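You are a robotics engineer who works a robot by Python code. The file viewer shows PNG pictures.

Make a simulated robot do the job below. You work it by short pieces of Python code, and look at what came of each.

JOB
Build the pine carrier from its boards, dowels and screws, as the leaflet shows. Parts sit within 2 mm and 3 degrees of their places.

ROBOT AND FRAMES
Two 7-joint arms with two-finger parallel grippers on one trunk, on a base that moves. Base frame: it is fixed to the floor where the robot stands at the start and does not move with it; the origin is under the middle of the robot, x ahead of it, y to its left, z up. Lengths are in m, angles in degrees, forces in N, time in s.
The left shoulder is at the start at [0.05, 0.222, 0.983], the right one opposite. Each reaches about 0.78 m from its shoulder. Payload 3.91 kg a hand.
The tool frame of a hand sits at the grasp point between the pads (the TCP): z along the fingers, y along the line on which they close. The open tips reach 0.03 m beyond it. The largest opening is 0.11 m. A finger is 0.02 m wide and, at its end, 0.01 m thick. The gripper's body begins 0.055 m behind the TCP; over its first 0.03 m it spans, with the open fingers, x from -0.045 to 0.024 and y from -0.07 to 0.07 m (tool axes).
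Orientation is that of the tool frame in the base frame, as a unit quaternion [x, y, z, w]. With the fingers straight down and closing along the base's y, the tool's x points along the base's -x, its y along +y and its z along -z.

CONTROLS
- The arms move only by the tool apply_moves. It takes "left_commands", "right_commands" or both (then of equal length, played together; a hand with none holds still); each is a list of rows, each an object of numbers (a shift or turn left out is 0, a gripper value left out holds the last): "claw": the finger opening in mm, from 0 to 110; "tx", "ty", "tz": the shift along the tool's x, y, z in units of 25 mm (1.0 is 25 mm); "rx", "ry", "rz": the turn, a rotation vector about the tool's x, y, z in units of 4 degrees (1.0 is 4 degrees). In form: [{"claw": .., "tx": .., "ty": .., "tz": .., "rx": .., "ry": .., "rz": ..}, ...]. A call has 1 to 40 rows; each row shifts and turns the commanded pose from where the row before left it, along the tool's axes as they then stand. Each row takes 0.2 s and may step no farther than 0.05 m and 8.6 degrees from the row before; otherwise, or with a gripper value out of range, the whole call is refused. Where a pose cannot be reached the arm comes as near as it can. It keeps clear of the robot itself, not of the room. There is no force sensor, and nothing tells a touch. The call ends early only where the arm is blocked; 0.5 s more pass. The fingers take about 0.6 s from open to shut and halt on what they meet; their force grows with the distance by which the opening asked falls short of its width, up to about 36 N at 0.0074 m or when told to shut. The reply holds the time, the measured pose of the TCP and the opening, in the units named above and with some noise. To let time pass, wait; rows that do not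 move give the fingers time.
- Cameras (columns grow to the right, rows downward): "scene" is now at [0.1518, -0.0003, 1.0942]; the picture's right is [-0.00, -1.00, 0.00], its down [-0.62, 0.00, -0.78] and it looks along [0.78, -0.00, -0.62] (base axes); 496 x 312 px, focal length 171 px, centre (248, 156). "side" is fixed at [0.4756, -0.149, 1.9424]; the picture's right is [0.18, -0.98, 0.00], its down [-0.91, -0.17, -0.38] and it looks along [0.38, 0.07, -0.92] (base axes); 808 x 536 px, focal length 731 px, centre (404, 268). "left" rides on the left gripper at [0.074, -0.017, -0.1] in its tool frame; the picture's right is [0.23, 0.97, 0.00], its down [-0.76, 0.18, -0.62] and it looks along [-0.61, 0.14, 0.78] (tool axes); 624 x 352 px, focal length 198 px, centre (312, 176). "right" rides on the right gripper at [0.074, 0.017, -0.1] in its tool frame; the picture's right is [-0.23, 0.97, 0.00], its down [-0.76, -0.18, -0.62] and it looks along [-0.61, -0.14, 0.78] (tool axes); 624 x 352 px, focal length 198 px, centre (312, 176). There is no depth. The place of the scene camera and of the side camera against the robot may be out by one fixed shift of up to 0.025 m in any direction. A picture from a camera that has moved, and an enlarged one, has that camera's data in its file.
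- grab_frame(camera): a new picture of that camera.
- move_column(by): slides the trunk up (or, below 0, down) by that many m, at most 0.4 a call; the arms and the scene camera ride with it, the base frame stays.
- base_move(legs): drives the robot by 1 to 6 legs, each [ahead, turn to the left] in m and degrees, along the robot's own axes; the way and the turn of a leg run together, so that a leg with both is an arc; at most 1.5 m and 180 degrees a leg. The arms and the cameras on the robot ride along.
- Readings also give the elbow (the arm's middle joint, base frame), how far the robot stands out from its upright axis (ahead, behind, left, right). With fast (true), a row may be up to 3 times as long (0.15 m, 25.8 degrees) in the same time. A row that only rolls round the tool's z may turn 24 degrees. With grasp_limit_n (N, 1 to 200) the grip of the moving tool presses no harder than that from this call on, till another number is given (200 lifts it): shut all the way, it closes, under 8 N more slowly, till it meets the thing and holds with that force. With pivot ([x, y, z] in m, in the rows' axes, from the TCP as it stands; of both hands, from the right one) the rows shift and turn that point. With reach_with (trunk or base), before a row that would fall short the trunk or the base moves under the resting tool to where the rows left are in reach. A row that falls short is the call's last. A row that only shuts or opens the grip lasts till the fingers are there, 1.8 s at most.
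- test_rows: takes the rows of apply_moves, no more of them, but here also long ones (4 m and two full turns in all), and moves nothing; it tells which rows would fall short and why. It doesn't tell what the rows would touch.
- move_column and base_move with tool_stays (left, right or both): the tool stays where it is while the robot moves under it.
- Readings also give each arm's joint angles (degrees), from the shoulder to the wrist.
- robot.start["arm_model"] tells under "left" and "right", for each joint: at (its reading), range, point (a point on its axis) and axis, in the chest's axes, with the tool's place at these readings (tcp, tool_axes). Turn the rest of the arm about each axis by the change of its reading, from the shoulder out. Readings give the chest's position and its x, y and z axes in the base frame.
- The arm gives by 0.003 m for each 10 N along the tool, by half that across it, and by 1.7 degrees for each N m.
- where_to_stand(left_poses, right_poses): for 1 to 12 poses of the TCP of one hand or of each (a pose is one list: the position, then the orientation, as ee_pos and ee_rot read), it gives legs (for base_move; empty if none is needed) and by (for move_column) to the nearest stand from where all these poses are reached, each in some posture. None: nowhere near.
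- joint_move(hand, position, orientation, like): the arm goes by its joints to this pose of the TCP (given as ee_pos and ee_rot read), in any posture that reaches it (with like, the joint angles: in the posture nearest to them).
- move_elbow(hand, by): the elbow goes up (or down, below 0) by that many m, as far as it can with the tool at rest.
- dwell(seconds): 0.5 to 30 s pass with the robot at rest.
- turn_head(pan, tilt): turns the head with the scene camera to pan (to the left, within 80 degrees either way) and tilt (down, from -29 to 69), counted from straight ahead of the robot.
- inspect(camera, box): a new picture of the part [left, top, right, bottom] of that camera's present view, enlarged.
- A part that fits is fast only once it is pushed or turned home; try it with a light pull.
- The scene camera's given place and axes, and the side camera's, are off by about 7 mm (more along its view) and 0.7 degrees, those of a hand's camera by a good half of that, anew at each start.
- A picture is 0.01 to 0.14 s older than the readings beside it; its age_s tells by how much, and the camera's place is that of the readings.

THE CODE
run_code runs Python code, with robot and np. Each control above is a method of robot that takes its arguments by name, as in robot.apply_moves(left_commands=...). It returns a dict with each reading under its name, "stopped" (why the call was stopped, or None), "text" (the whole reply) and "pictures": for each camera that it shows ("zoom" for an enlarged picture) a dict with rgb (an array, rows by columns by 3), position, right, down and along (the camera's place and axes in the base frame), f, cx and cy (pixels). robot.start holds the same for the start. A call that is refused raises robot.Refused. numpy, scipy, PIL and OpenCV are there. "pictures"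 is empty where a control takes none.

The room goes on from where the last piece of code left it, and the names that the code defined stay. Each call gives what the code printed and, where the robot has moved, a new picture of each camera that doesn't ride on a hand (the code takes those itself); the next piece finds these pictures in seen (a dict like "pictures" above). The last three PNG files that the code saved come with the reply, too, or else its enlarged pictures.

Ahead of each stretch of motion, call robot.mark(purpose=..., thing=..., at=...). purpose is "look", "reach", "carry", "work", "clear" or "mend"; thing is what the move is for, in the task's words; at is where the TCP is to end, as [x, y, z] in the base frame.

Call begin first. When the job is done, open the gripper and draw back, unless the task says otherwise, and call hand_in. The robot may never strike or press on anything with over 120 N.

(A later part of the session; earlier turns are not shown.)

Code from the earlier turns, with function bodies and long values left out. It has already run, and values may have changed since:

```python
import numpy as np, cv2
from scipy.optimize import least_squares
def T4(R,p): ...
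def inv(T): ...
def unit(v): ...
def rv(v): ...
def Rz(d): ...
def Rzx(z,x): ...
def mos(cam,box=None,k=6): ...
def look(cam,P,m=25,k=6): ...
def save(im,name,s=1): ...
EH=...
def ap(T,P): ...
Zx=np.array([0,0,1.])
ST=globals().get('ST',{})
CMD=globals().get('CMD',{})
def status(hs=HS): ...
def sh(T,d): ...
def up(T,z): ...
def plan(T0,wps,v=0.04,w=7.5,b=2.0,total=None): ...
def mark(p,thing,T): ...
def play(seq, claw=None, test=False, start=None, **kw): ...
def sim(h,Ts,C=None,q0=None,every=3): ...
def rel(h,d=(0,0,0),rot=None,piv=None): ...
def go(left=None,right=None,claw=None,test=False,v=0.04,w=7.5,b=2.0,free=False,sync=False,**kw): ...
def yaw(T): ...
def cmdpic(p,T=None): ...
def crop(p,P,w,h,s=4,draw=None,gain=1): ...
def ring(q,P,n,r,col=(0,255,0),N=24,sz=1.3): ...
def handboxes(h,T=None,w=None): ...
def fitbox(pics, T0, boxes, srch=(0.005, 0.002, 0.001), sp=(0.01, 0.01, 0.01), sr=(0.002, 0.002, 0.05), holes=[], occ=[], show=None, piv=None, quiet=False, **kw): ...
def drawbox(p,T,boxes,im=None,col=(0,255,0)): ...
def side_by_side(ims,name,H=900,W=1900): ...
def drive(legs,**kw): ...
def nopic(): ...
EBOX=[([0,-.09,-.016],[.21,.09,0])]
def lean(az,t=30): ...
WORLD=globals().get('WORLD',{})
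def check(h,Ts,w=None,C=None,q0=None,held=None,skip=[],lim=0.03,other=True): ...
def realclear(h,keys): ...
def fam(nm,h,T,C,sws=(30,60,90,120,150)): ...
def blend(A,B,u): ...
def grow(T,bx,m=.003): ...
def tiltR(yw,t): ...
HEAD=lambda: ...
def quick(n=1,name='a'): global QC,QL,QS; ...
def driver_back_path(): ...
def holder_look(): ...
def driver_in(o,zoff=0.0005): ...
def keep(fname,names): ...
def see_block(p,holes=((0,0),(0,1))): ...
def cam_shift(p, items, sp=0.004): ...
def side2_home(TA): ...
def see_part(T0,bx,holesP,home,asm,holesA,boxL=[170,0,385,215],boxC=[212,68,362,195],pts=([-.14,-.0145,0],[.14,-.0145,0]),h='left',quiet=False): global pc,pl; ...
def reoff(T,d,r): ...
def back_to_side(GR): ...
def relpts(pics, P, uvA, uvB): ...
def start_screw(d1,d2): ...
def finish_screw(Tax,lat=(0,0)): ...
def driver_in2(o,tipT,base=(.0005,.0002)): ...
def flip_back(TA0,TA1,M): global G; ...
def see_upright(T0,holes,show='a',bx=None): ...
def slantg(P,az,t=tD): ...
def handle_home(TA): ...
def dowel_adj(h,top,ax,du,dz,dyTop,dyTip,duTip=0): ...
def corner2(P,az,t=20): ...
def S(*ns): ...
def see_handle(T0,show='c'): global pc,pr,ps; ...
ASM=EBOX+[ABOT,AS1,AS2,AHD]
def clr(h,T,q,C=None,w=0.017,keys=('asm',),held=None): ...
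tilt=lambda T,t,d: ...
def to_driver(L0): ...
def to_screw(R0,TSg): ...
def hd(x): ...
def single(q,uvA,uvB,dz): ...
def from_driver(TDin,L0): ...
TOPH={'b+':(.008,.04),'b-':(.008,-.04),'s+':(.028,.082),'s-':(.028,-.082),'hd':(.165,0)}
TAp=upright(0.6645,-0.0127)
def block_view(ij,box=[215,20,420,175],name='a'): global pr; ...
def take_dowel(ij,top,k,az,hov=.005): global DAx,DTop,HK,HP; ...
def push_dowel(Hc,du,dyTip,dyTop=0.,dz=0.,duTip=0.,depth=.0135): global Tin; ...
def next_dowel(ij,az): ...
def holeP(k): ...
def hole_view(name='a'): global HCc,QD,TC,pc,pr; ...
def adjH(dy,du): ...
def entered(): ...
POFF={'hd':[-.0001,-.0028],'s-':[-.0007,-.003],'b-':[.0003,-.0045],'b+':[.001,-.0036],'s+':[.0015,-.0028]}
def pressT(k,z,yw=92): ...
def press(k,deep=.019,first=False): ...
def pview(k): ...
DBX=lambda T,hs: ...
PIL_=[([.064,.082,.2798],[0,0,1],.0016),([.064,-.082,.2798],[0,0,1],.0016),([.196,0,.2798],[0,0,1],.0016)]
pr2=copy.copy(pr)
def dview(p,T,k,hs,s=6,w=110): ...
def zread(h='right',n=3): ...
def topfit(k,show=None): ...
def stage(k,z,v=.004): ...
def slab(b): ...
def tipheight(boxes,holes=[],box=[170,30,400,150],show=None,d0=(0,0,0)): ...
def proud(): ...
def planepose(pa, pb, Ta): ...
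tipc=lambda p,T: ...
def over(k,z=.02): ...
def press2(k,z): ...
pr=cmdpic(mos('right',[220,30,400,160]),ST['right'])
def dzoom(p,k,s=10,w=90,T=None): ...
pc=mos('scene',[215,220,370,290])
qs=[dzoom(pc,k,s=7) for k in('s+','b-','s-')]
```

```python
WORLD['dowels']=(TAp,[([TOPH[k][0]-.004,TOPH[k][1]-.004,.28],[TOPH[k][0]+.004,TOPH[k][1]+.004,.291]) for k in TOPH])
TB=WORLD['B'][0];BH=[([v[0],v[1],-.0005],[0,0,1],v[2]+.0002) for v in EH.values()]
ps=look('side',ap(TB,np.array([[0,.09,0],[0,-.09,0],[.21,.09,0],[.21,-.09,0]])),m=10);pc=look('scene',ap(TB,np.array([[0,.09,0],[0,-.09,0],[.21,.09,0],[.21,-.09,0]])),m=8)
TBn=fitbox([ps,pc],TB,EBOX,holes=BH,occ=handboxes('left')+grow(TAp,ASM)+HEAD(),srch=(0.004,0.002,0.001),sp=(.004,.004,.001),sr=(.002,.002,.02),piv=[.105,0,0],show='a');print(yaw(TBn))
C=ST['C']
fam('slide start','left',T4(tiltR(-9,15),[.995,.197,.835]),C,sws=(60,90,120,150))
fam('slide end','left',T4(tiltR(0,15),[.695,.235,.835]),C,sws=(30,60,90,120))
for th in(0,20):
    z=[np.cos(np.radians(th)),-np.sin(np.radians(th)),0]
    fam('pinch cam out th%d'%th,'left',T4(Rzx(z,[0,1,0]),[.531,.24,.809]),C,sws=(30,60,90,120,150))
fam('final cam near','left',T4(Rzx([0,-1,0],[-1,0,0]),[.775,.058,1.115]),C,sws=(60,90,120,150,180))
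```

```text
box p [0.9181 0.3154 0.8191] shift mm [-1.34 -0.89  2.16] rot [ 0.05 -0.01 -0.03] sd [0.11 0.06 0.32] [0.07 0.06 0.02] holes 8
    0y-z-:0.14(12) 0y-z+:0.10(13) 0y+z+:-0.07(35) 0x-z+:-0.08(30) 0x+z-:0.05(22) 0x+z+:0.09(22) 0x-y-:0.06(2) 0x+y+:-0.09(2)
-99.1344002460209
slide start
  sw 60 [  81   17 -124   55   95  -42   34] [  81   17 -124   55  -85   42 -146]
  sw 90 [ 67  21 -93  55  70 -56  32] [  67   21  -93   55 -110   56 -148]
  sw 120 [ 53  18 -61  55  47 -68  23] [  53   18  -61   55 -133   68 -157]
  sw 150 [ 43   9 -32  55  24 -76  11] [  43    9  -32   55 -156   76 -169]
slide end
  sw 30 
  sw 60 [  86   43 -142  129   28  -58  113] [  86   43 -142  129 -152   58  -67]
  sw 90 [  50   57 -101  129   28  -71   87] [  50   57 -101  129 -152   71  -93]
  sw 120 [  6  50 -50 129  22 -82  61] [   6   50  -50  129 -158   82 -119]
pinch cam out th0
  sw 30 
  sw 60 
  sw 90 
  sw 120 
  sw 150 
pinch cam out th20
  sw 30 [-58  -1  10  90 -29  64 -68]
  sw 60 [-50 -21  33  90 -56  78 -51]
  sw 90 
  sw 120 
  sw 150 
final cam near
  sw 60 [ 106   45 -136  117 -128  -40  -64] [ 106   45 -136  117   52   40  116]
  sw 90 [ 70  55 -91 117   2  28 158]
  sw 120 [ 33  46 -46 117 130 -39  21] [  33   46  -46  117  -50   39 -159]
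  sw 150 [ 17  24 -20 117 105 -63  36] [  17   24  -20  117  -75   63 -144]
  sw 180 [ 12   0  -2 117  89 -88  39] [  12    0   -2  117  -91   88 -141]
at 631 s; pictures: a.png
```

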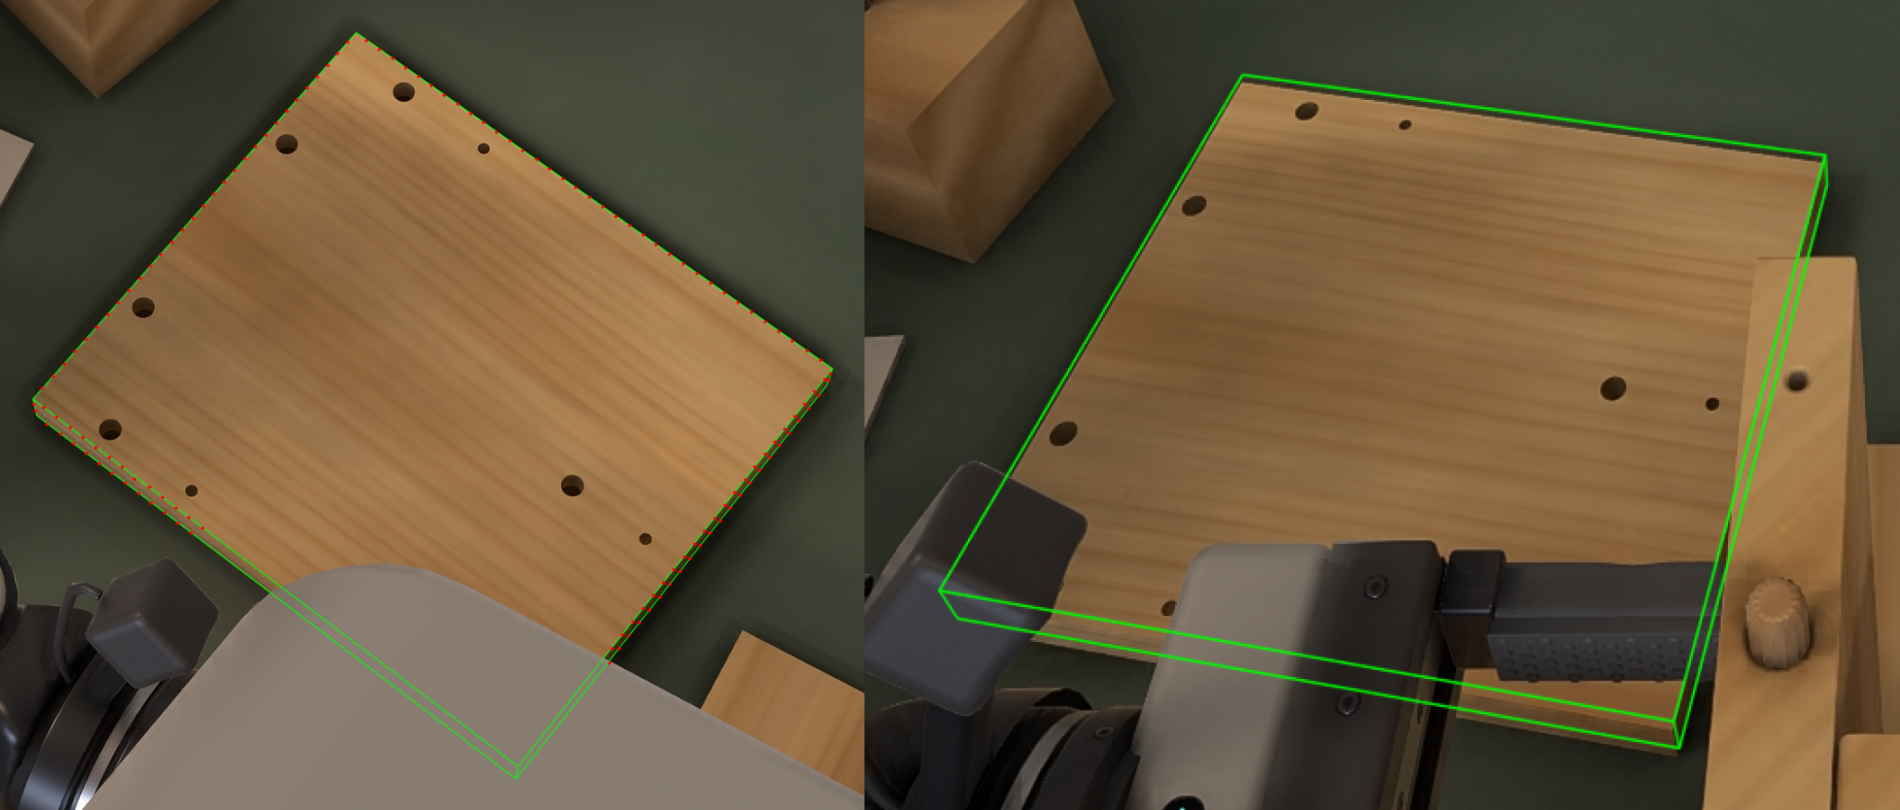

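```python
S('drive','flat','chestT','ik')
def Cat(a0): C_=ST['C'].copy();C_[0,3]=a0;return C_
for a0 in(.10,.18,.25):
    fam('pinch a0=%.2f'%a0,'left',T4(Rzx([1,0,0],[0,1,0]),[.531,.235,.809]),Cat(a0),sws=(60,90,120,150,180))
fam('pinch cam in a0=.18','left',T4(Rzx([1,0,0],[0,-1,0]),[.531,.235,.809]),Cat(.18),sws=(90,120,150))
```

```text
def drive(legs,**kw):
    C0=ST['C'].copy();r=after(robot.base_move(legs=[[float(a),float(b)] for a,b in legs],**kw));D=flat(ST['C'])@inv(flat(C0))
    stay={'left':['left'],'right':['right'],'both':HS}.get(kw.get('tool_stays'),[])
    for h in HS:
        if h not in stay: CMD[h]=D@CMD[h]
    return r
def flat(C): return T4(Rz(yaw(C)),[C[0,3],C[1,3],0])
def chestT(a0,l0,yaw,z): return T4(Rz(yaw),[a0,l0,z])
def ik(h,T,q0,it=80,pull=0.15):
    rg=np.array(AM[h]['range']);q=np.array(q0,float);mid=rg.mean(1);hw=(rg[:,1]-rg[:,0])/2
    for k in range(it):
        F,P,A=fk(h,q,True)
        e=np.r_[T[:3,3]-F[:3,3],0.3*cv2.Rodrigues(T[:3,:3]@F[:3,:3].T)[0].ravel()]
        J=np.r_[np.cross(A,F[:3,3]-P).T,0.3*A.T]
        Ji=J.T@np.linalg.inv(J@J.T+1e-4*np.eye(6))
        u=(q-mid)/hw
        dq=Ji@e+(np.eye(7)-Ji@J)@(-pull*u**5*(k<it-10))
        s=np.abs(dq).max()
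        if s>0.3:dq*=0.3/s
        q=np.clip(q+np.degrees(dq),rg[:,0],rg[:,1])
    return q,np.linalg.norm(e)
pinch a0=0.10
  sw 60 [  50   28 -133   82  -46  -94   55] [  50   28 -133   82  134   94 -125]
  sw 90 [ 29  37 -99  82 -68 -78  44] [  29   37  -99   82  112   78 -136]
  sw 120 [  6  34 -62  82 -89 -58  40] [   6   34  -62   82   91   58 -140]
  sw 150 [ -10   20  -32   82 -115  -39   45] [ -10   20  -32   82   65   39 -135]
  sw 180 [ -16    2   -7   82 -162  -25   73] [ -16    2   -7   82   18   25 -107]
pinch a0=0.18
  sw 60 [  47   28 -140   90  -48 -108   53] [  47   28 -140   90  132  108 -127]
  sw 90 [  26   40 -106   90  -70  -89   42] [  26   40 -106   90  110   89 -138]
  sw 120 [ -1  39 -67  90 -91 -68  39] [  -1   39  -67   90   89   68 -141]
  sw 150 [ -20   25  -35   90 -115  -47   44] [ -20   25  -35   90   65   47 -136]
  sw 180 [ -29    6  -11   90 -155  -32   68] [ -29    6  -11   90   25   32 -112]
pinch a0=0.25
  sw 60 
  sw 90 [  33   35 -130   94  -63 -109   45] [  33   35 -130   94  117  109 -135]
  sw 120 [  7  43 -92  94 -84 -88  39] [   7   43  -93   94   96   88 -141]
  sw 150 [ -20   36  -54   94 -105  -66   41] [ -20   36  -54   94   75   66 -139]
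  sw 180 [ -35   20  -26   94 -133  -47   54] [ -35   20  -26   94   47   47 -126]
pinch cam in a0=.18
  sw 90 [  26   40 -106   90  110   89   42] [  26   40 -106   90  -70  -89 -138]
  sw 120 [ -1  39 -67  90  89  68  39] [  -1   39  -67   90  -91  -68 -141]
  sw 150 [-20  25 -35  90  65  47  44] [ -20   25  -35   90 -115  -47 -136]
at 631 s; pictures: none, as the robot has not moved
```

```python
TB=T4(Rz(-99.13),[.9187,.3158,.8167]);WORLD['B']=(TB,EBOX)
def pusher(TBx,gap=0): 
    R_=tiltR(yaw(TBx)+90,15);P=ap(TBx,[.105,.0949+gap,0]);return T4(R_,[P[0],P[1],.8378])
def Bat(c,yw): R_=Rz(yw);return T4(R_,np.r_[c,.8167]-R_@[.105,0,0])
c=ap(TB,[.105,0,0])[:2];Bs=[];N=30;L=(c[0]-.602)/np.mean(np.cos(np.radians(np.linspace(9.13,0,N))))
for i in range(1,N+1):
    yw=-99.13+9.13*min(1,(i-.5)/(N-3));n=np.array([np.cos(np.radians(yw+90)),np.sin(np.radians(yw+90))]);c=c-n*L/N;Bs.append(Bat(c,-99.13+9.13*min(1,i/(N-3))))
print(Bs[-1][:3,3],c)
L0=CMD['left'].copy();P0=pusher(TB,.009)
wpL=[(sh(L0,[0,.001,.001]),.0004),(T4(rv([10,0,0])@L0[:3,:3],L0[:3,3]+[0,.036,.006]),.018),T4(blend(L0,P0,.4)[:3,:3],[.78,.18,.965]),T4(blend(L0,P0,.8)[:3,:3],[.92,.20,.93]),up(P0,.04),(P0,.012)]
sL=plan(L0,wpL,w=8.4);check('left',sL,w=.104,lim=.05,other=False)
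print([clr('left',T,ST['left_joint angles'],w=.104,keys=('asm',)).get('fing-asm') for T in sL])
Rpark=T4(lean(272,25)[0],[.765,-.15,1.19]);R0=CMD['right']
sR=plan(R0,[(up(R0,.03),.010),(up(R0,.05),.014),Rpark],w=8.4);check('right',sR[4:],lim=.04,other=False)
sS=plan(P0,[(pusher(TB,-.002),.005)]+[(pusher(T),.016) for T in Bs[:-3]]+[(pusher(T),.008) for T in Bs[-3:]],w=8.4)
q1=check('left',sL,w=.104,lim=.0,other=False);WB_=WORLD.pop('B');check('left',sS,w=.1,q0=q1,held=(inv(pusher(TB))@TB,EBOX),lim=.05,other=False);WORLD['B']=WB_
r=play({'left':sL,'right':sR},test=True);r=play({'left':sL[2::3]+[sL[-1]]+sS},test=True);nopic()
```

```text
[0.6019 0.3387 0.8167] [0.6019 0.2337]
left 27 rows, end q [ 60.  18. -75.  51.  58. -63.  25.] limit margin 31 err 0.000 | fing-asm 9@0, wrist-leaflet 29@12, fore-leaflet 37@12, fing-B 9@26, fing-table 6@26
[8, 8, 8, 8, 8, 12, 25, 33, 42, None, None, None, None, None, None, None, None, None, None, None, None, None, None, None, None, None, None]
right 7 rows, end q [102.  65. -78. 117. 120. -87. -34.] limit margin 19 err 0.000 | fing-asm 26@0, fing-dowels 16@0
left 27 rows, end q [ 60.  18. -75.  51.  58. -63.  25.] limit margin 31 err 0.000 | 
left 25 rows, end q [ 28.  57. -75. 129.  26. -77.  75.] limit margin 15 err 0.000 | fing-table 6@24, held-table 0@24, held-asm 33@0, held-drivers 50@2, held-leaflet 33@19, held-chest 3@24
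27 rows: every row is in reach
35 rows: every row is in reach
at 631 s; pictures: scene, side
```

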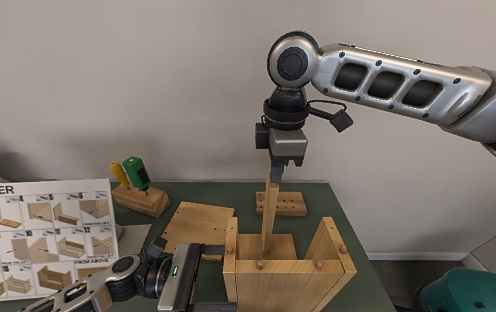

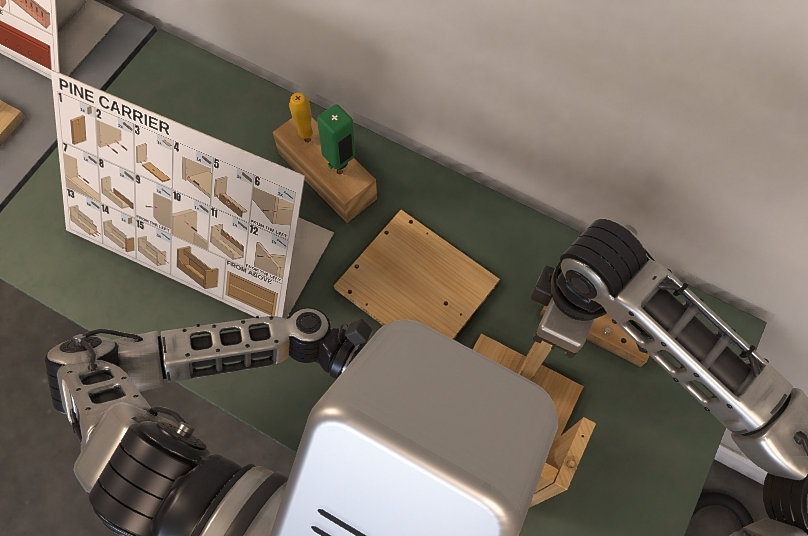

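```python
print(pr.T[:3,3],pr.rgb.shape,pr2.T[:3,3],pr2.rgb.shape)
ia=pr2.rgb[:900,1200:].copy();ib=pr.rgb[:,760:].copy()
save(np.hstack([ia[:780],ib]),'a',1.6)
```

```text
[ 0.6581 -0.0521  1.2382] (780, 1080, 3) [ 0.6603 -0.1309  1.2603] (1140, 1620, 3)
at 631 s; pictures: a.png
```

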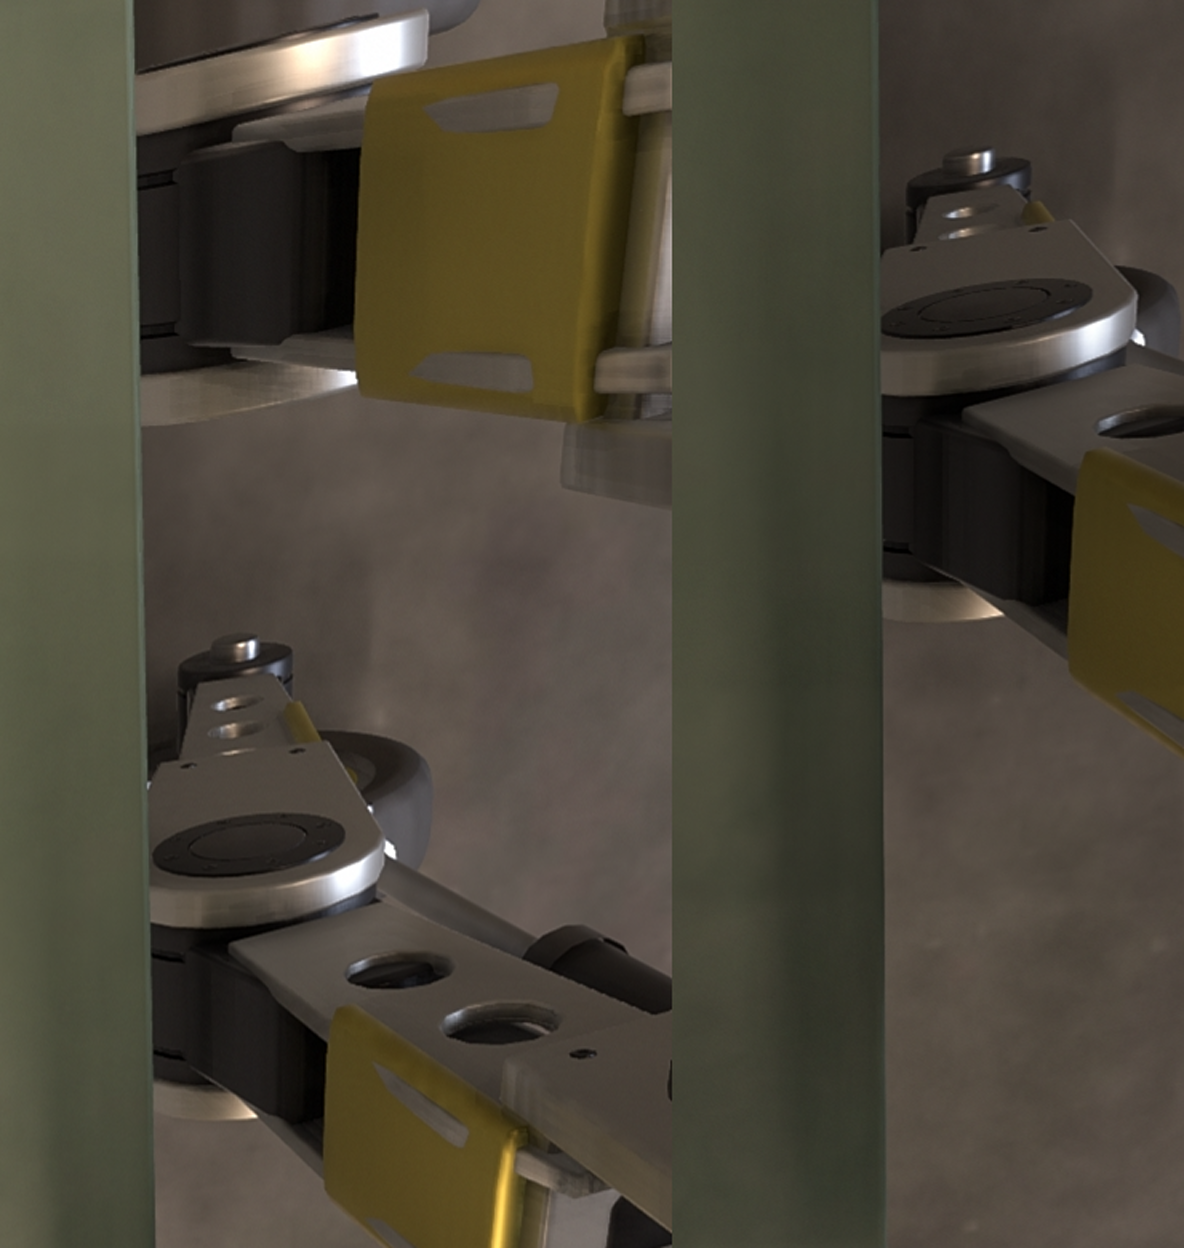

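```python
def tri_(ua,ub):
    ua=np.array(ua)/1.6+[1200,0];ub=(np.array(ub)-[672,0])/1.6+[760,0]
    s=least_squares(lambda P:np.r_[pr2.p(P)-ua,pr.p(P)-ub],[.5,.1,.5]);return s.x.round(3),s.fun.round(1)
print('knee hub',tri_((250,845),(985,308)),'thigh cover tip',tri_((343,1008),(1092,450)),'thigh hole',tri_((400,970),(1155,420)))
```

```text
knee hub (array([0.472, 0.106, 0.497]), array([-1.2, -0.1,  1.1,  0.1])) thigh cover tip (array([0.478, 0.117, 0.643]), array([-0.9, -0.1,  0.8,  0.1])) thigh hole (array([0.448, 0.123, 0.604]), array([-0.9, -0.1,  0.8,  0.1]))
at 631 s; pictures: none, as the robot has not moved
```

```python
mark('reach','end B',P0);play({'left':sL,'right':sR},claw={'left':{0:104,12:100}});status();realclear('left',['leaflet','asm'])
pl=cmdpic(mos('left',[130,0,520,230],k=3));im=drawbox(pl,TB,EBOX)
pc=look('scene',ap(TAp,np.array([[.165,0,.28],[.165,0,.30]])),m=8);q,P=dzoom(pc,'hd',s=10,w=70);print(q.p(P).round(),'per mm up',(q.p(P+[0,0,.010])-q.p(P))/10,'a',q.p(P+[.001,0,0])-q.p(P))
side_by_side([im,q],'a',H=700)
```

```text
left p=[1.0036 0.1958 0.8378] z=[ 0.252 -0.04  -0.967] x=[-0.955  0.152 -0.255] w=99.7 q=[ 61  19 -78  52  60 -62  27] | meas-cmd mm [-1.04  0.21  0.01] deg [0.05 0.22 0.1 ] elb [0.716 0.34  1.104]
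right p=[ 0.7645 -0.148   1.1888] z=[-0.009  0.42  -0.908] x=[ 0.035 -0.907 -0.42 ] w=0.2 q=[ 92  63 -66 118 117 -91 -32] | meas-cmd mm [-0.51  2.03 -1.18] deg [-0.17 -0.38  0.06] elb [ 0.609 -0.443  1.25 ]
t 636.9 chest [0.409 0.038 1.234] yaw -0.1
swivel 102 {'leaflet': 76, 'asm': 178}
[341. 459.] per mm up [  2.8416 -20.5785] a [ -3.651  -20.5691]
at 637 s; pictures: scene, side, a.png
```

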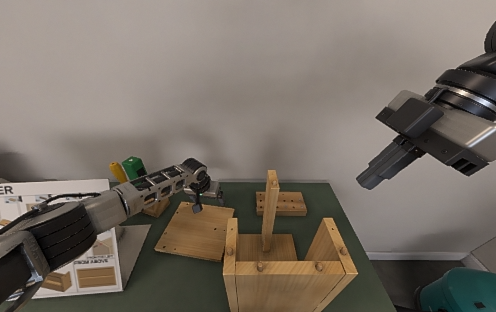

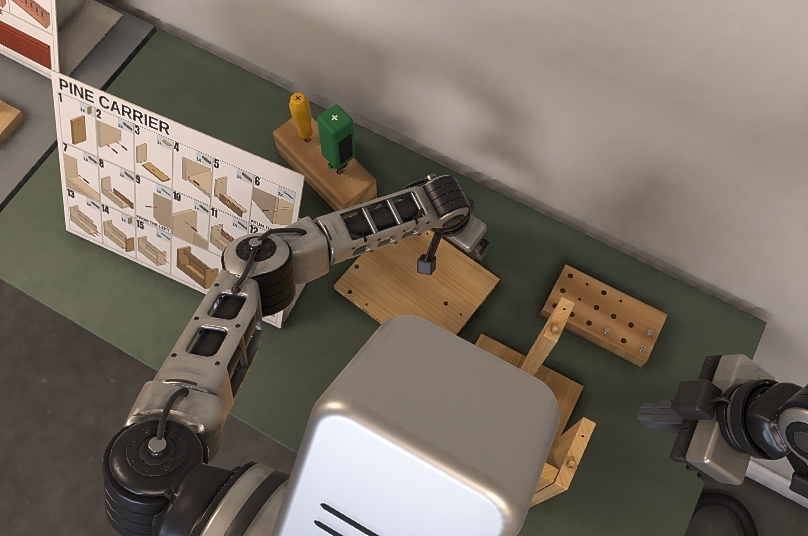

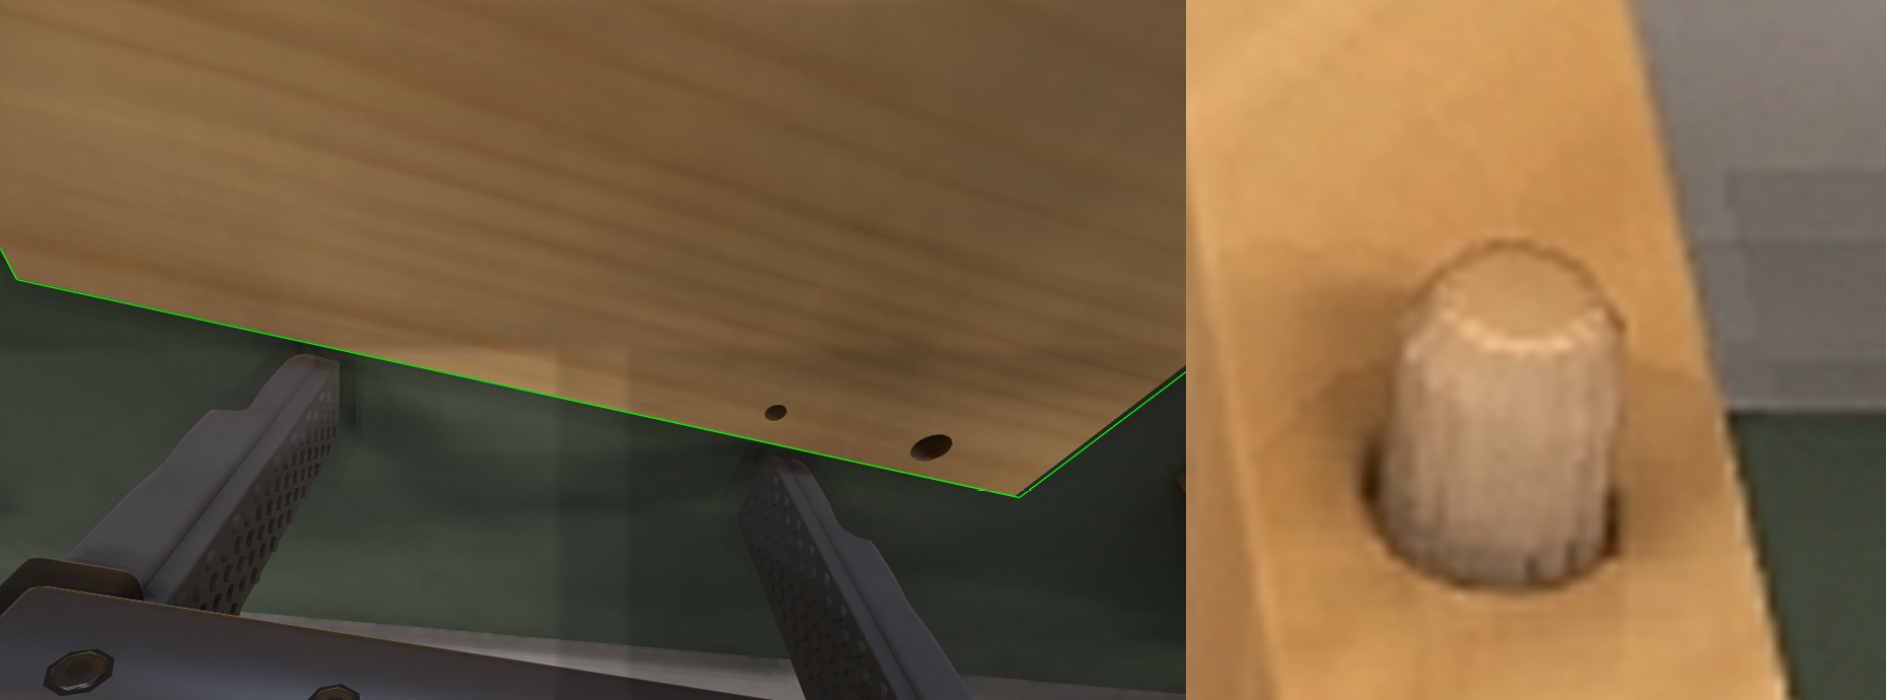

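```python
mark('carry','end B',sS[-1]);play({'left':sS});status(['left'])
TBe=Bs[-1];pl=cmdpic(mos('left',[60,0,560,230],k=3),ST['left'])
TBn=fitbox([pl],TBe,EBOX,holes=BH,occ=handboxes('left'),srch=(0.008,0.003,0.001),sp=(.008,.008,.001),sr=(.003,.003,.03),piv=[.105,0,0],show='a');print(yaw(TBn))
```

```text
left p=[0.6966 0.2333 0.8387] z=[ 0.257  0.005 -0.966] x=[-0.966 -0.001 -0.257] w=99.7 q=[ 38  58 -86 130  27 -75  80] | meas-cmd mm [-0.15 -0.41  0.92] deg [0.24 0.09 0.13] elb [0.571 0.501 1.096]
t 642.4 chest [0.409 0.038 1.234] yaw -0.1
box p [0.6017 0.3371 0.8174] shift mm [-0.13 -1.59  0.33] rot [ 0.18  0.03 -0.01] sd [0.09 0.13 0.13] [0.06 0.11 0.06] holes 3
    0y+z+:-0.12(30) 0x-z+:-0.37(11) 0x+z+:-0.02(8)
-90.01267476715589
at 642 s; pictures: scene, side, a.png
```

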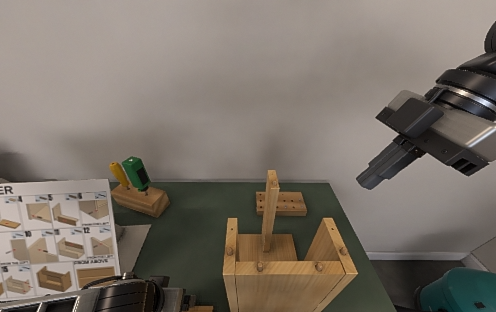

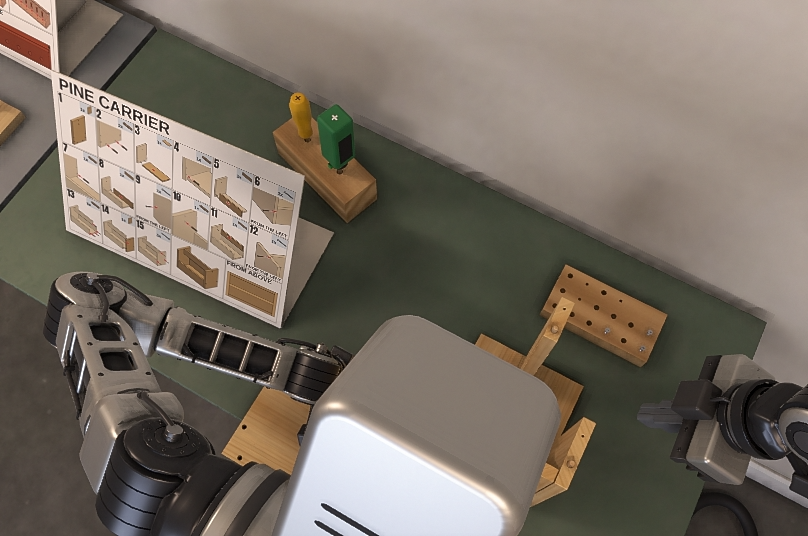

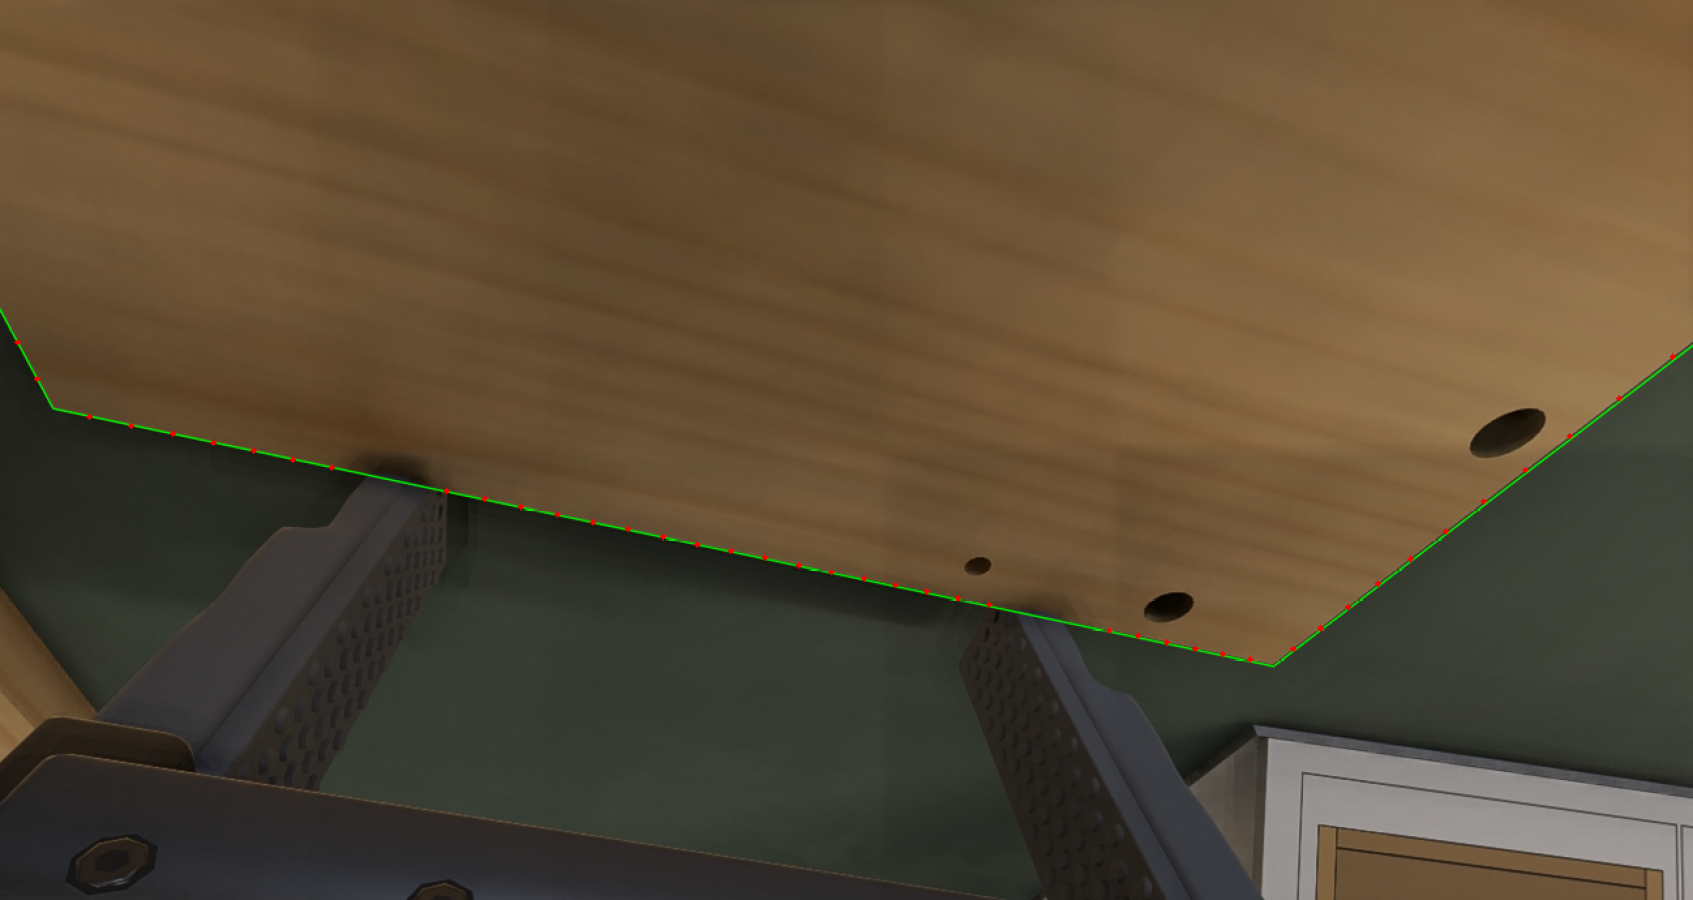

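```python
TB=T4(Rz(-90.01),[.6017,.3371,.8167]);WORLD['B']=(TB,EBOX)
Tpin=T4(Rzx([1,0,0],[0,1,0]),ap(TB,[.110,-.09+.018,-.008]));GB=inv(Tpin)@TB;print(Tpin.round(4));print(GB.round(4))
def B_home(TA): return TA@T4(np.diag([1.,-1,-1]),[0,0,.2803])
TfB=B_home(TAp)@inv(GB);print(TfB.round(4))
Cb=Cat(.16);Ll=rel('left',[.008,0,.05]);Lb=sh(Ll,[-.249,0,0])
wp1=[T4(blend(Lb,Tpin,.5)[:3,:3],[.44,.235,.845]),(sh(Tpin,[-.075,0,.002]),.03),(sh(Tpin,[-.055,0,0]),.012)]
s1=plan(Lb,wp1,w=8.4);q1=check('left',s1,w=.06,C=Cb,lim=.06,other=False);sim('left',s1,C=Cb,every=3)
n=unit([1,-1,0.]);
for sg in(1,-1): print(sg,(rv(n*90*sg)@Tpin[:3,:3])[:,2].round(2))
def flipB(T0,pts,sg):
    return [T4(rv(n*a_*sg)@T0[:3,:3],p_) for a_,p_ in pts]
pts=[(8,[.50,.235,.88]),(40,[.47,.25,.99]),(90,[.47,.25,1.08]),(135,[.49,.20,1.14]),(180,[TfB[0,3]-.249,TfB[1,3]+.03,1.15])]
wp2=[(up(Tpin,.02),.008)]+flipB(Tpin,pts,-1)
s2=plan(Tpin,wp2,w=7);WB_=WORLD.pop('B');q1=sim('left',[Tpin],C=Cb,q0=q1)
check('left',s2[3:],w=.016,C=Cb,q0=q1,held=(GB,EBOX),lim=.08,other=False);sim('left',s2,C=Cb,q0=q1,every=3);WORLD['B']=WB_
```

```text
[[0.     0.     1.     0.5297]
 [1.     0.     0.     0.2271]
 [0.     1.     0.     0.8087]
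 [0.     0.     0.     1.    ]]
[[-1.     -0.0002  0.      0.11  ]
 [ 0.      0.      1.      0.008 ]
 [-0.0002  1.      0.      0.072 ]
 [ 0.      0.      0.      1.    ]]
[[-1.      0.     -0.0002  0.7745]
 [ 0.0002  0.     -1.      0.0593]
 [ 0.     -1.      0.      1.1048]
 [ 0.      0.      0.      1.    ]]
left 17 rows, end q [ -7.  38. -66.  93. -95. -70.  38.] limit margin 7 err 0.000 | fing-B 23@16, cam-chest 44@4, wrist-chest -32@10, fore-chest -24@10, body-chest 58@8
   0 [ 42.  59. -82. 136.  33. -82.  78.] err 0.000 elb [0.33 0.51 1.11]
   3 [ 34.  52. -88. 136.   5. -94.  70.] err 0.000 elb [0.32 0.48 1.07]
   6 [ 13.  47. -82. 129. -30. -96.  50.] err 0.000 elb [0.26 0.46 1.02]
   9 [ -5.  42. -71. 116. -61. -83.  36.] err 0.000 elb [0.2  0.45 1.  ]
   12 [-10.  40. -67. 101. -86. -74.  36.] err 0.000 elb [0.18 0.44 1.  ]
   15 [ -7.  38. -66.  93. -95. -71.  38.] err 0.000 elb [0.19 0.43 0.99]
   16 [ -7.  38. -66.  93. -95. -70.  38.] err 0.000 elb [0.19 0.43 0.99]
1 [ 0.5  -0.5   0.71]
-1 [ 0.5  -0.5  -0.71]
   0 [ -1.  36. -63.  89. -92. -64.  38.] err 0.000 elb [0.21 0.42 0.98]
left 28 rows, end q [-56. 137.  28. 120.  58.  50. 117.] limit margin 0 err 0.148 | fore-chest 37@2, wrist-chest 29@2, fing-table 33@0, held-table 28@0, held-leaflet 61@0, held-asm 52@0, held-dowels 55@25
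   0 [ -1.  36. -63.  89. -91. -64.  37.] err 0.000 elb [0.21 0.42 0.98]
   3 [ -5.  41. -61. 102. -86. -63.  31.] err 0.000 elb [0.2  0.44 1.  ]
   6 [-11.  56. -55. 132. -61. -62.  22.] err 0.000 elb [0.19 0.5  1.06]
   8 [-10.  68. -51. 144. -41. -64.  24.] err 0.025 elb [0.2  0.53 1.11]
   9 [ -8.  76. -48. 144. -30. -64.  28.] err 0.078 elb [0.21 0.54 1.15]
   10 [ -5.  84. -45. 144. -19. -61.  35.] err 0.114 elb [0.22 0.55 1.19]
   11 [ -1.  93. -43. 144.  -9. -55.  42.] err 0.138 elb [0.23 0.56 1.24]
   12 [  4. 101. -41. 144.   2. -47.  49.] err 0.148 elb [0.22 0.55 1.28]
   13 [  9. 107. -39. 144.  13. -37.  51.] err 0.142 elb [0.21 0.55 1.31]
   14 [ 10. 111. -35. 144.  27. -28.  49.] err 0.123 elb [0.21 0.54 1.33]
   15 [  8. 117. -29. 144.  41. -19.  46.] err 0.097 elb [0.21 0.53 1.36]
   16 [  3. 125. -23. 144.  54.  -8.  43.] err 0.068 elb [0.22 0.51 1.4 ]
   17 [ -4. 135. -19. 144.  57.   6.  50.] err 0.038 elb [0.24 0.47 1.44]
   18 [ -6. 139. -17. 144.  47.  14.  68.] err 0.008 elb [0.25 0.46 1.45]
   21 [-10. 133.  -9. 136.  23.  29. 109.] err 0.000 elb [0.26 0.48 1.43]
   24 [-24. 128.   5. 130.  27.  37. 121.] err 0.000 elb [0.3  0.49 1.39]
   27 [-45. 131.  21. 124.  44.  44. 119.] err 0.000 elb [0.37 0.48 1.36]
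   30 [-56. 137.  28. 120.  58.  50. 117.] err 0.000 elb [0.41 0.45 1.35]
at 642 s; pictures: none, as the robot has not moved
```

```python
BK=.35;Cb=Cat(.409-BK);Lb=sh(Ll,[-BK,0,0])
def pinch_path(Lb,Tpin): return [T4(Rzx([.62,-.1,-.78],[-.55,.62,-.52]),[.41,.25,.855]),T4(Rzx([.93,-.05,-.36],[-.08,.94,-.33]),[.44,.24,.82]),(sh(Tpin,[-.072,0,.001]),.03),(sh(Tpin,[-.055,0,0]),.012)]
s1=plan(Lb,pinch_path(Lb,Tpin),w=8.4);q1=check('left',s1,w=.06,C=Cb,lim=.06,other=False);sim('left',s1,C=Cb,every=3)
def turn_path(Tpin,aEnd):
    pts=[(6,[.52,.23,.875]),(40,[.505,.25,.985]),(90,[.50,.25,1.07]),(135,[.485,.19,1.13]),(180,[aEnd,TfB[1,3]+.02,1.15])]
    return [(up(Tpin,.02),.008)]+flipB(Tpin,pts,-1)
s2=plan(Tpin,turn_path(Tpin,TfB[0,3]-BK),w=7);WB_=WORLD.pop('B');q1=sim('left',[Tpin],C=Cb,q0=q1)
check('left',s2[3:],w=.016,C=Cb,q0=q1,held=(GB,EBOX),lim=.08,other=False);sim('left',s2,C=Cb,q0=q1,every=3);WORLD['B']=WB_
```

```text
left 18 rows, end q [  8.  35. -67.  84. -86. -63.  38.] limit margin 8 err 0.000 | fing-B 23@17
   0 [ 42.  60. -82. 136.  34. -80.  77.] err 0.000 elb [0.22 0.51 1.11]
   3 [ 36.  61. -82. 133.  16. -72.  60.] err 0.000 elb [0.21 0.51 1.11]
   6 [ 28.  62. -79. 127.  -4. -60.  45.] err 0.000 elb [0.19 0.51 1.1 ]
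   9 [ 17.  55. -76. 117. -34. -60.  40.] err 0.000 elb [0.17 0.49 1.06]
   12 [  9.  46. -73. 103. -63. -60.  38.] err 0.000 elb [0.15 0.46 1.02]
   15 [  8.  36. -69.  86. -85. -65.  38.] err 0.000 elb [0.15 0.42 0.99]
   17 [  8.  35. -67.  84. -86. -63.  38.] err 0.000 elb [0.15 0.41 0.98]
   0 [ 14.  31. -66.  76. -85. -57.  40.] err 0.000 elb [0.18 0.4  0.98]
left 28 rows, end q [ 20.  29. -18. 120. 109. -62.  41.] limit margin 11 err 0.000 | fing-table 32@0, held-table 31@0, held-leaflet 58@0, held-asm 45@15, held-dowels 71@19
   0 [ 14.  31. -65.  77. -85. -57.  40.] err 0.000 elb [0.18 0.4  0.98]
   3 [ 11.  36. -61.  90. -77. -54.  31.] err 0.000 elb [0.17 0.42 0.99]
   6 [  9.  48. -51. 117. -41. -52.  13.] err 0.000 elb [0.15 0.47 1.03]
   9 [ 16.  59. -45. 131.  -2. -56.   8.] err 0.000 elb [0.17 0.51 1.08]
   12 [ 27.  66. -41. 132.  34. -55.   7.] err 0.000 elb [0.18 0.53 1.12]
   15 [ 36.  69. -38. 127.  68. -55.   2.] err 0.000 elb [0.19 0.53 1.15]
   18 [ 41.  66. -36. 120.  91. -60.   3.] err 0.000 elb [0.21 0.53 1.15]
   21 [ 42.  60. -33. 114. 106. -65.   9.] err 0.000 elb [0.23 0.51 1.13]
   24 [ 37.  52. -27. 114. 113. -66.  19.] err 0.000 elb [0.24 0.49 1.09]
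   27 [ 27.  40. -21. 117. 113. -63.  32.] err 0.000 elb [0.23 0.45 1.04]
   30 [ 20.  29. -18. 120. 109. -62.  41.] err 0.000 elb [0.22 0.4  1.  ]
at 642 s; pictures: none, as the robot has not moved
```

```python
mark('reach','end B',Tpin)
go(left=[(rel('left',[.006,0,.003]),.004),(Ll,.02)],b=1.4)
drive([[-BK,0]]);status()
s1=plan(CMD['left'],pinch_path(CMD['left'],Tpin),w=8.4);check('left',s1,w=.06,lim=.06,other=False)
r=play({'left':s1+[Tpin]+s2[1::2]},test=True)
if 'short' not in r['text']:
    play({'left':s1},claw={'left':{0:56}});status(['left'])
    pl=cmdpic(mos('left',[150,0,520,230],k=4));ps=look('side',ap(TB,np.array([[0,.09,0],[0,-.09,0],[.21,.09,0],[.21,-.09,0]])),m=30,k=4)
    side_by_side([drawbox(pl,TB,EBOX),drawbox(ps,TB,EBOX)],'a',H=800)
```

```text
left p=[0.3579 0.2328 0.8871] z=[ 0.257  0.003 -0.966] x=[-0.966  0.006 -0.257] w=99.7 q=[ 44  60 -83 136  35 -81  79] | meas-cmd mm [ 0.32 -0.61 -0.73] deg [0.24 0.11 0.1 ] elb [0.233 0.506 1.115]
right p=[ 0.4158 -0.1493  1.1905] z=[-0.005  0.42  -0.908] x=[ 0.029 -0.907 -0.42 ] w=0.2 q=[ 92  63 -66 118 117 -91 -32] | meas-cmd mm [0.5  1.43 0.48] deg [-0.17 -0.43 -0.02] elb [ 0.258 -0.44   1.252]
t 646.6 chest [0.06  0.039 1.236] yaw -0.5
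left 18 rows, end q [  7.  35. -67.  84. -86. -63.  39.] limit margin 8 err 0.000 | fing-B 23@17
34 rows: every row is in reach
left p=[0.4749 0.2267 0.8084] z=[ 1.     0.005 -0.002] x=[-0.005  1.     0.004] w=56.0 q=[  31   36 -104   84  -65  -83   43] | meas-cmd mm [ 0.19 -0.39 -0.27] deg [0.22 0.09 0.26] elb [0.238 0.418 1.019]
t 650.5 chest [0.06  0.039 1.236] yaw -0.5
at 651 s; pictures: scene, side, a.png
```

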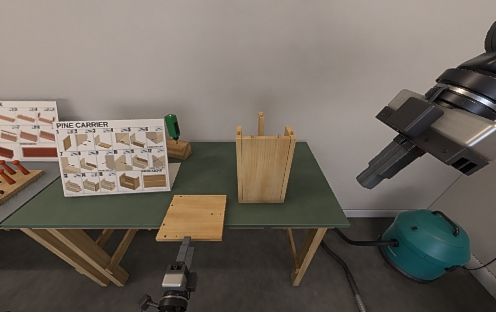

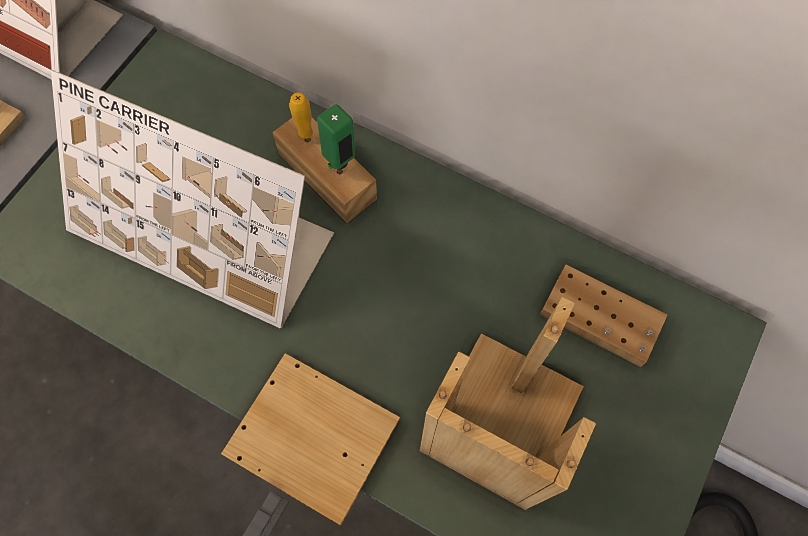

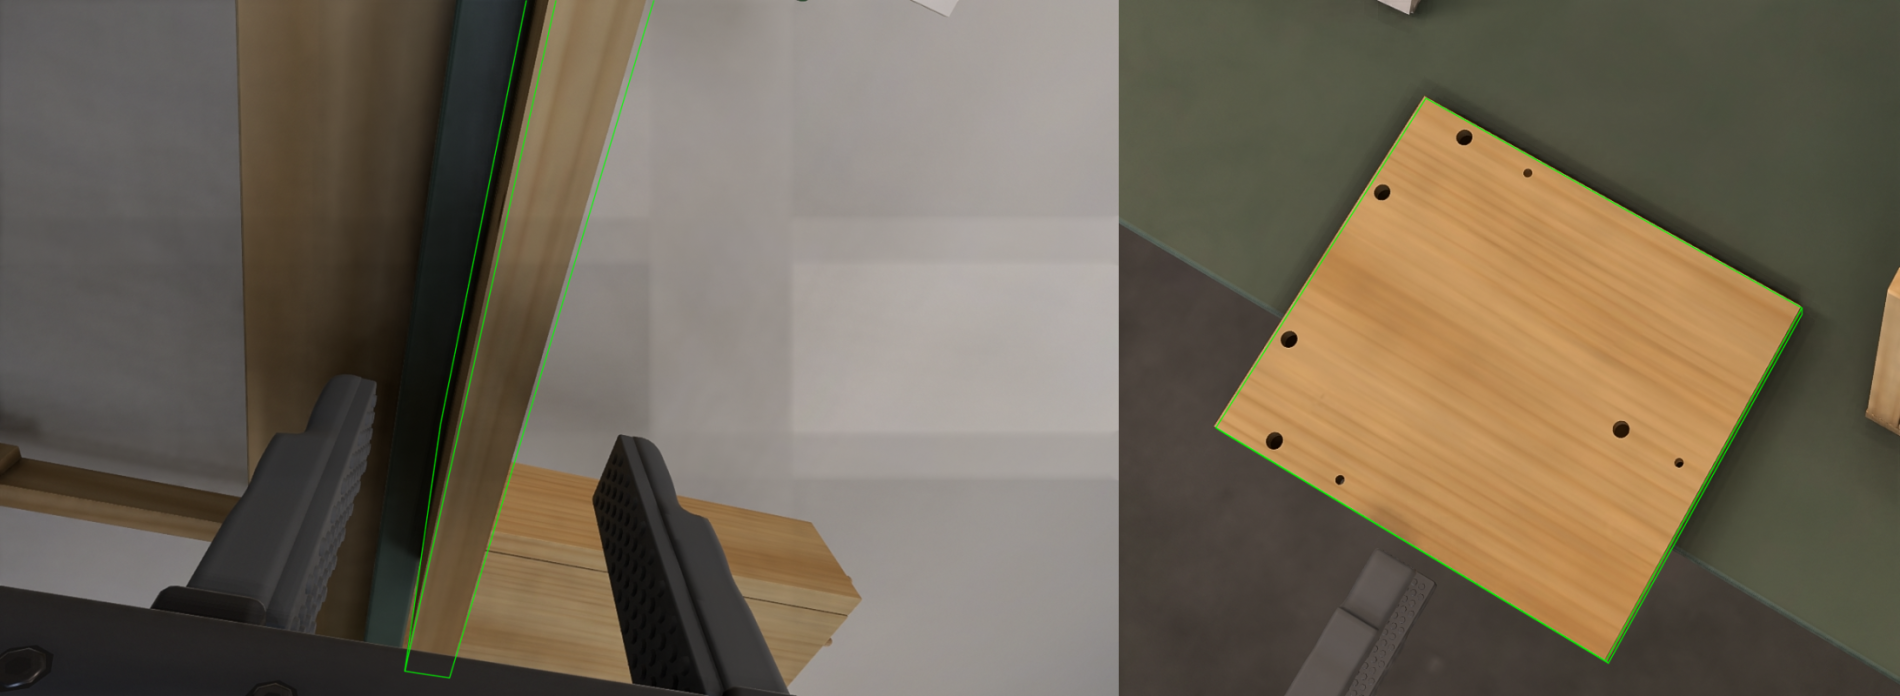

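```python
TBc=fitbox([pl],TB,EBOX,occ=handboxes('left',CMD['left']),srch=(0.003,0.002,0.001),sp=(.001,.0005,.003),sr=(.005,.002,.002),piv=[.11,-.09,-.008],only=['y-z+','y-z-'])
ps=mos('side',[410,315,610,520])
TAs_=fitbox([ps],TAp,ASM,holes=PIL_,occ=DBX(TAp,.012),srch=(0.004,0.002,0.001),sp=(.004,.004,.001),sr=(.002,.002,.02),piv=[.064,0,.28])
ims=[]
for k in TOPH:
    P=ap(TAs_,[*TOPH[k],.2803+.0097]);q=crop(ps,P,80,80,5,gain=1.1);ring(q,P,Zx,.0028,(255,0,0),N=12);ims.append(q)
side_by_side(ims,'a',H=400);save(ps,'b',.8)
```

```text
box p [0.602  0.3371 0.8154] shift mm [ 0.24 -0.   -0.87] rot [-0.24  0.   -0.01] sd [0.54 0.5  0.07] [0.05 0.11 0.11] holes 0
    0y-z-:-0.01(24) 0y-z+:-0.01(25)
box p [ 0.6651 -0.0126  0.8165] shift mm [0.29 0.33 0.01] rot [ 0.02 -0.06  0.3 ] sd [0.06 0.03 0.21] [0.01 0.01 0.02] holes 2
    0y-z+:0.17(51) 0y+z+:0.19(41) 0x-z-:0.29(59) 0x-z+:0.04(55) 0x+z+:0.11(52) 0x-y-:-0.31(186) 0x-y+:-0.27(173) 0y-z-:0.68(1) 0x+y-:0.59(37) 0y+z-:-0.00(11) 0x+y+:0.30(78)
at 651 s; pictures: a.png, b.png
```

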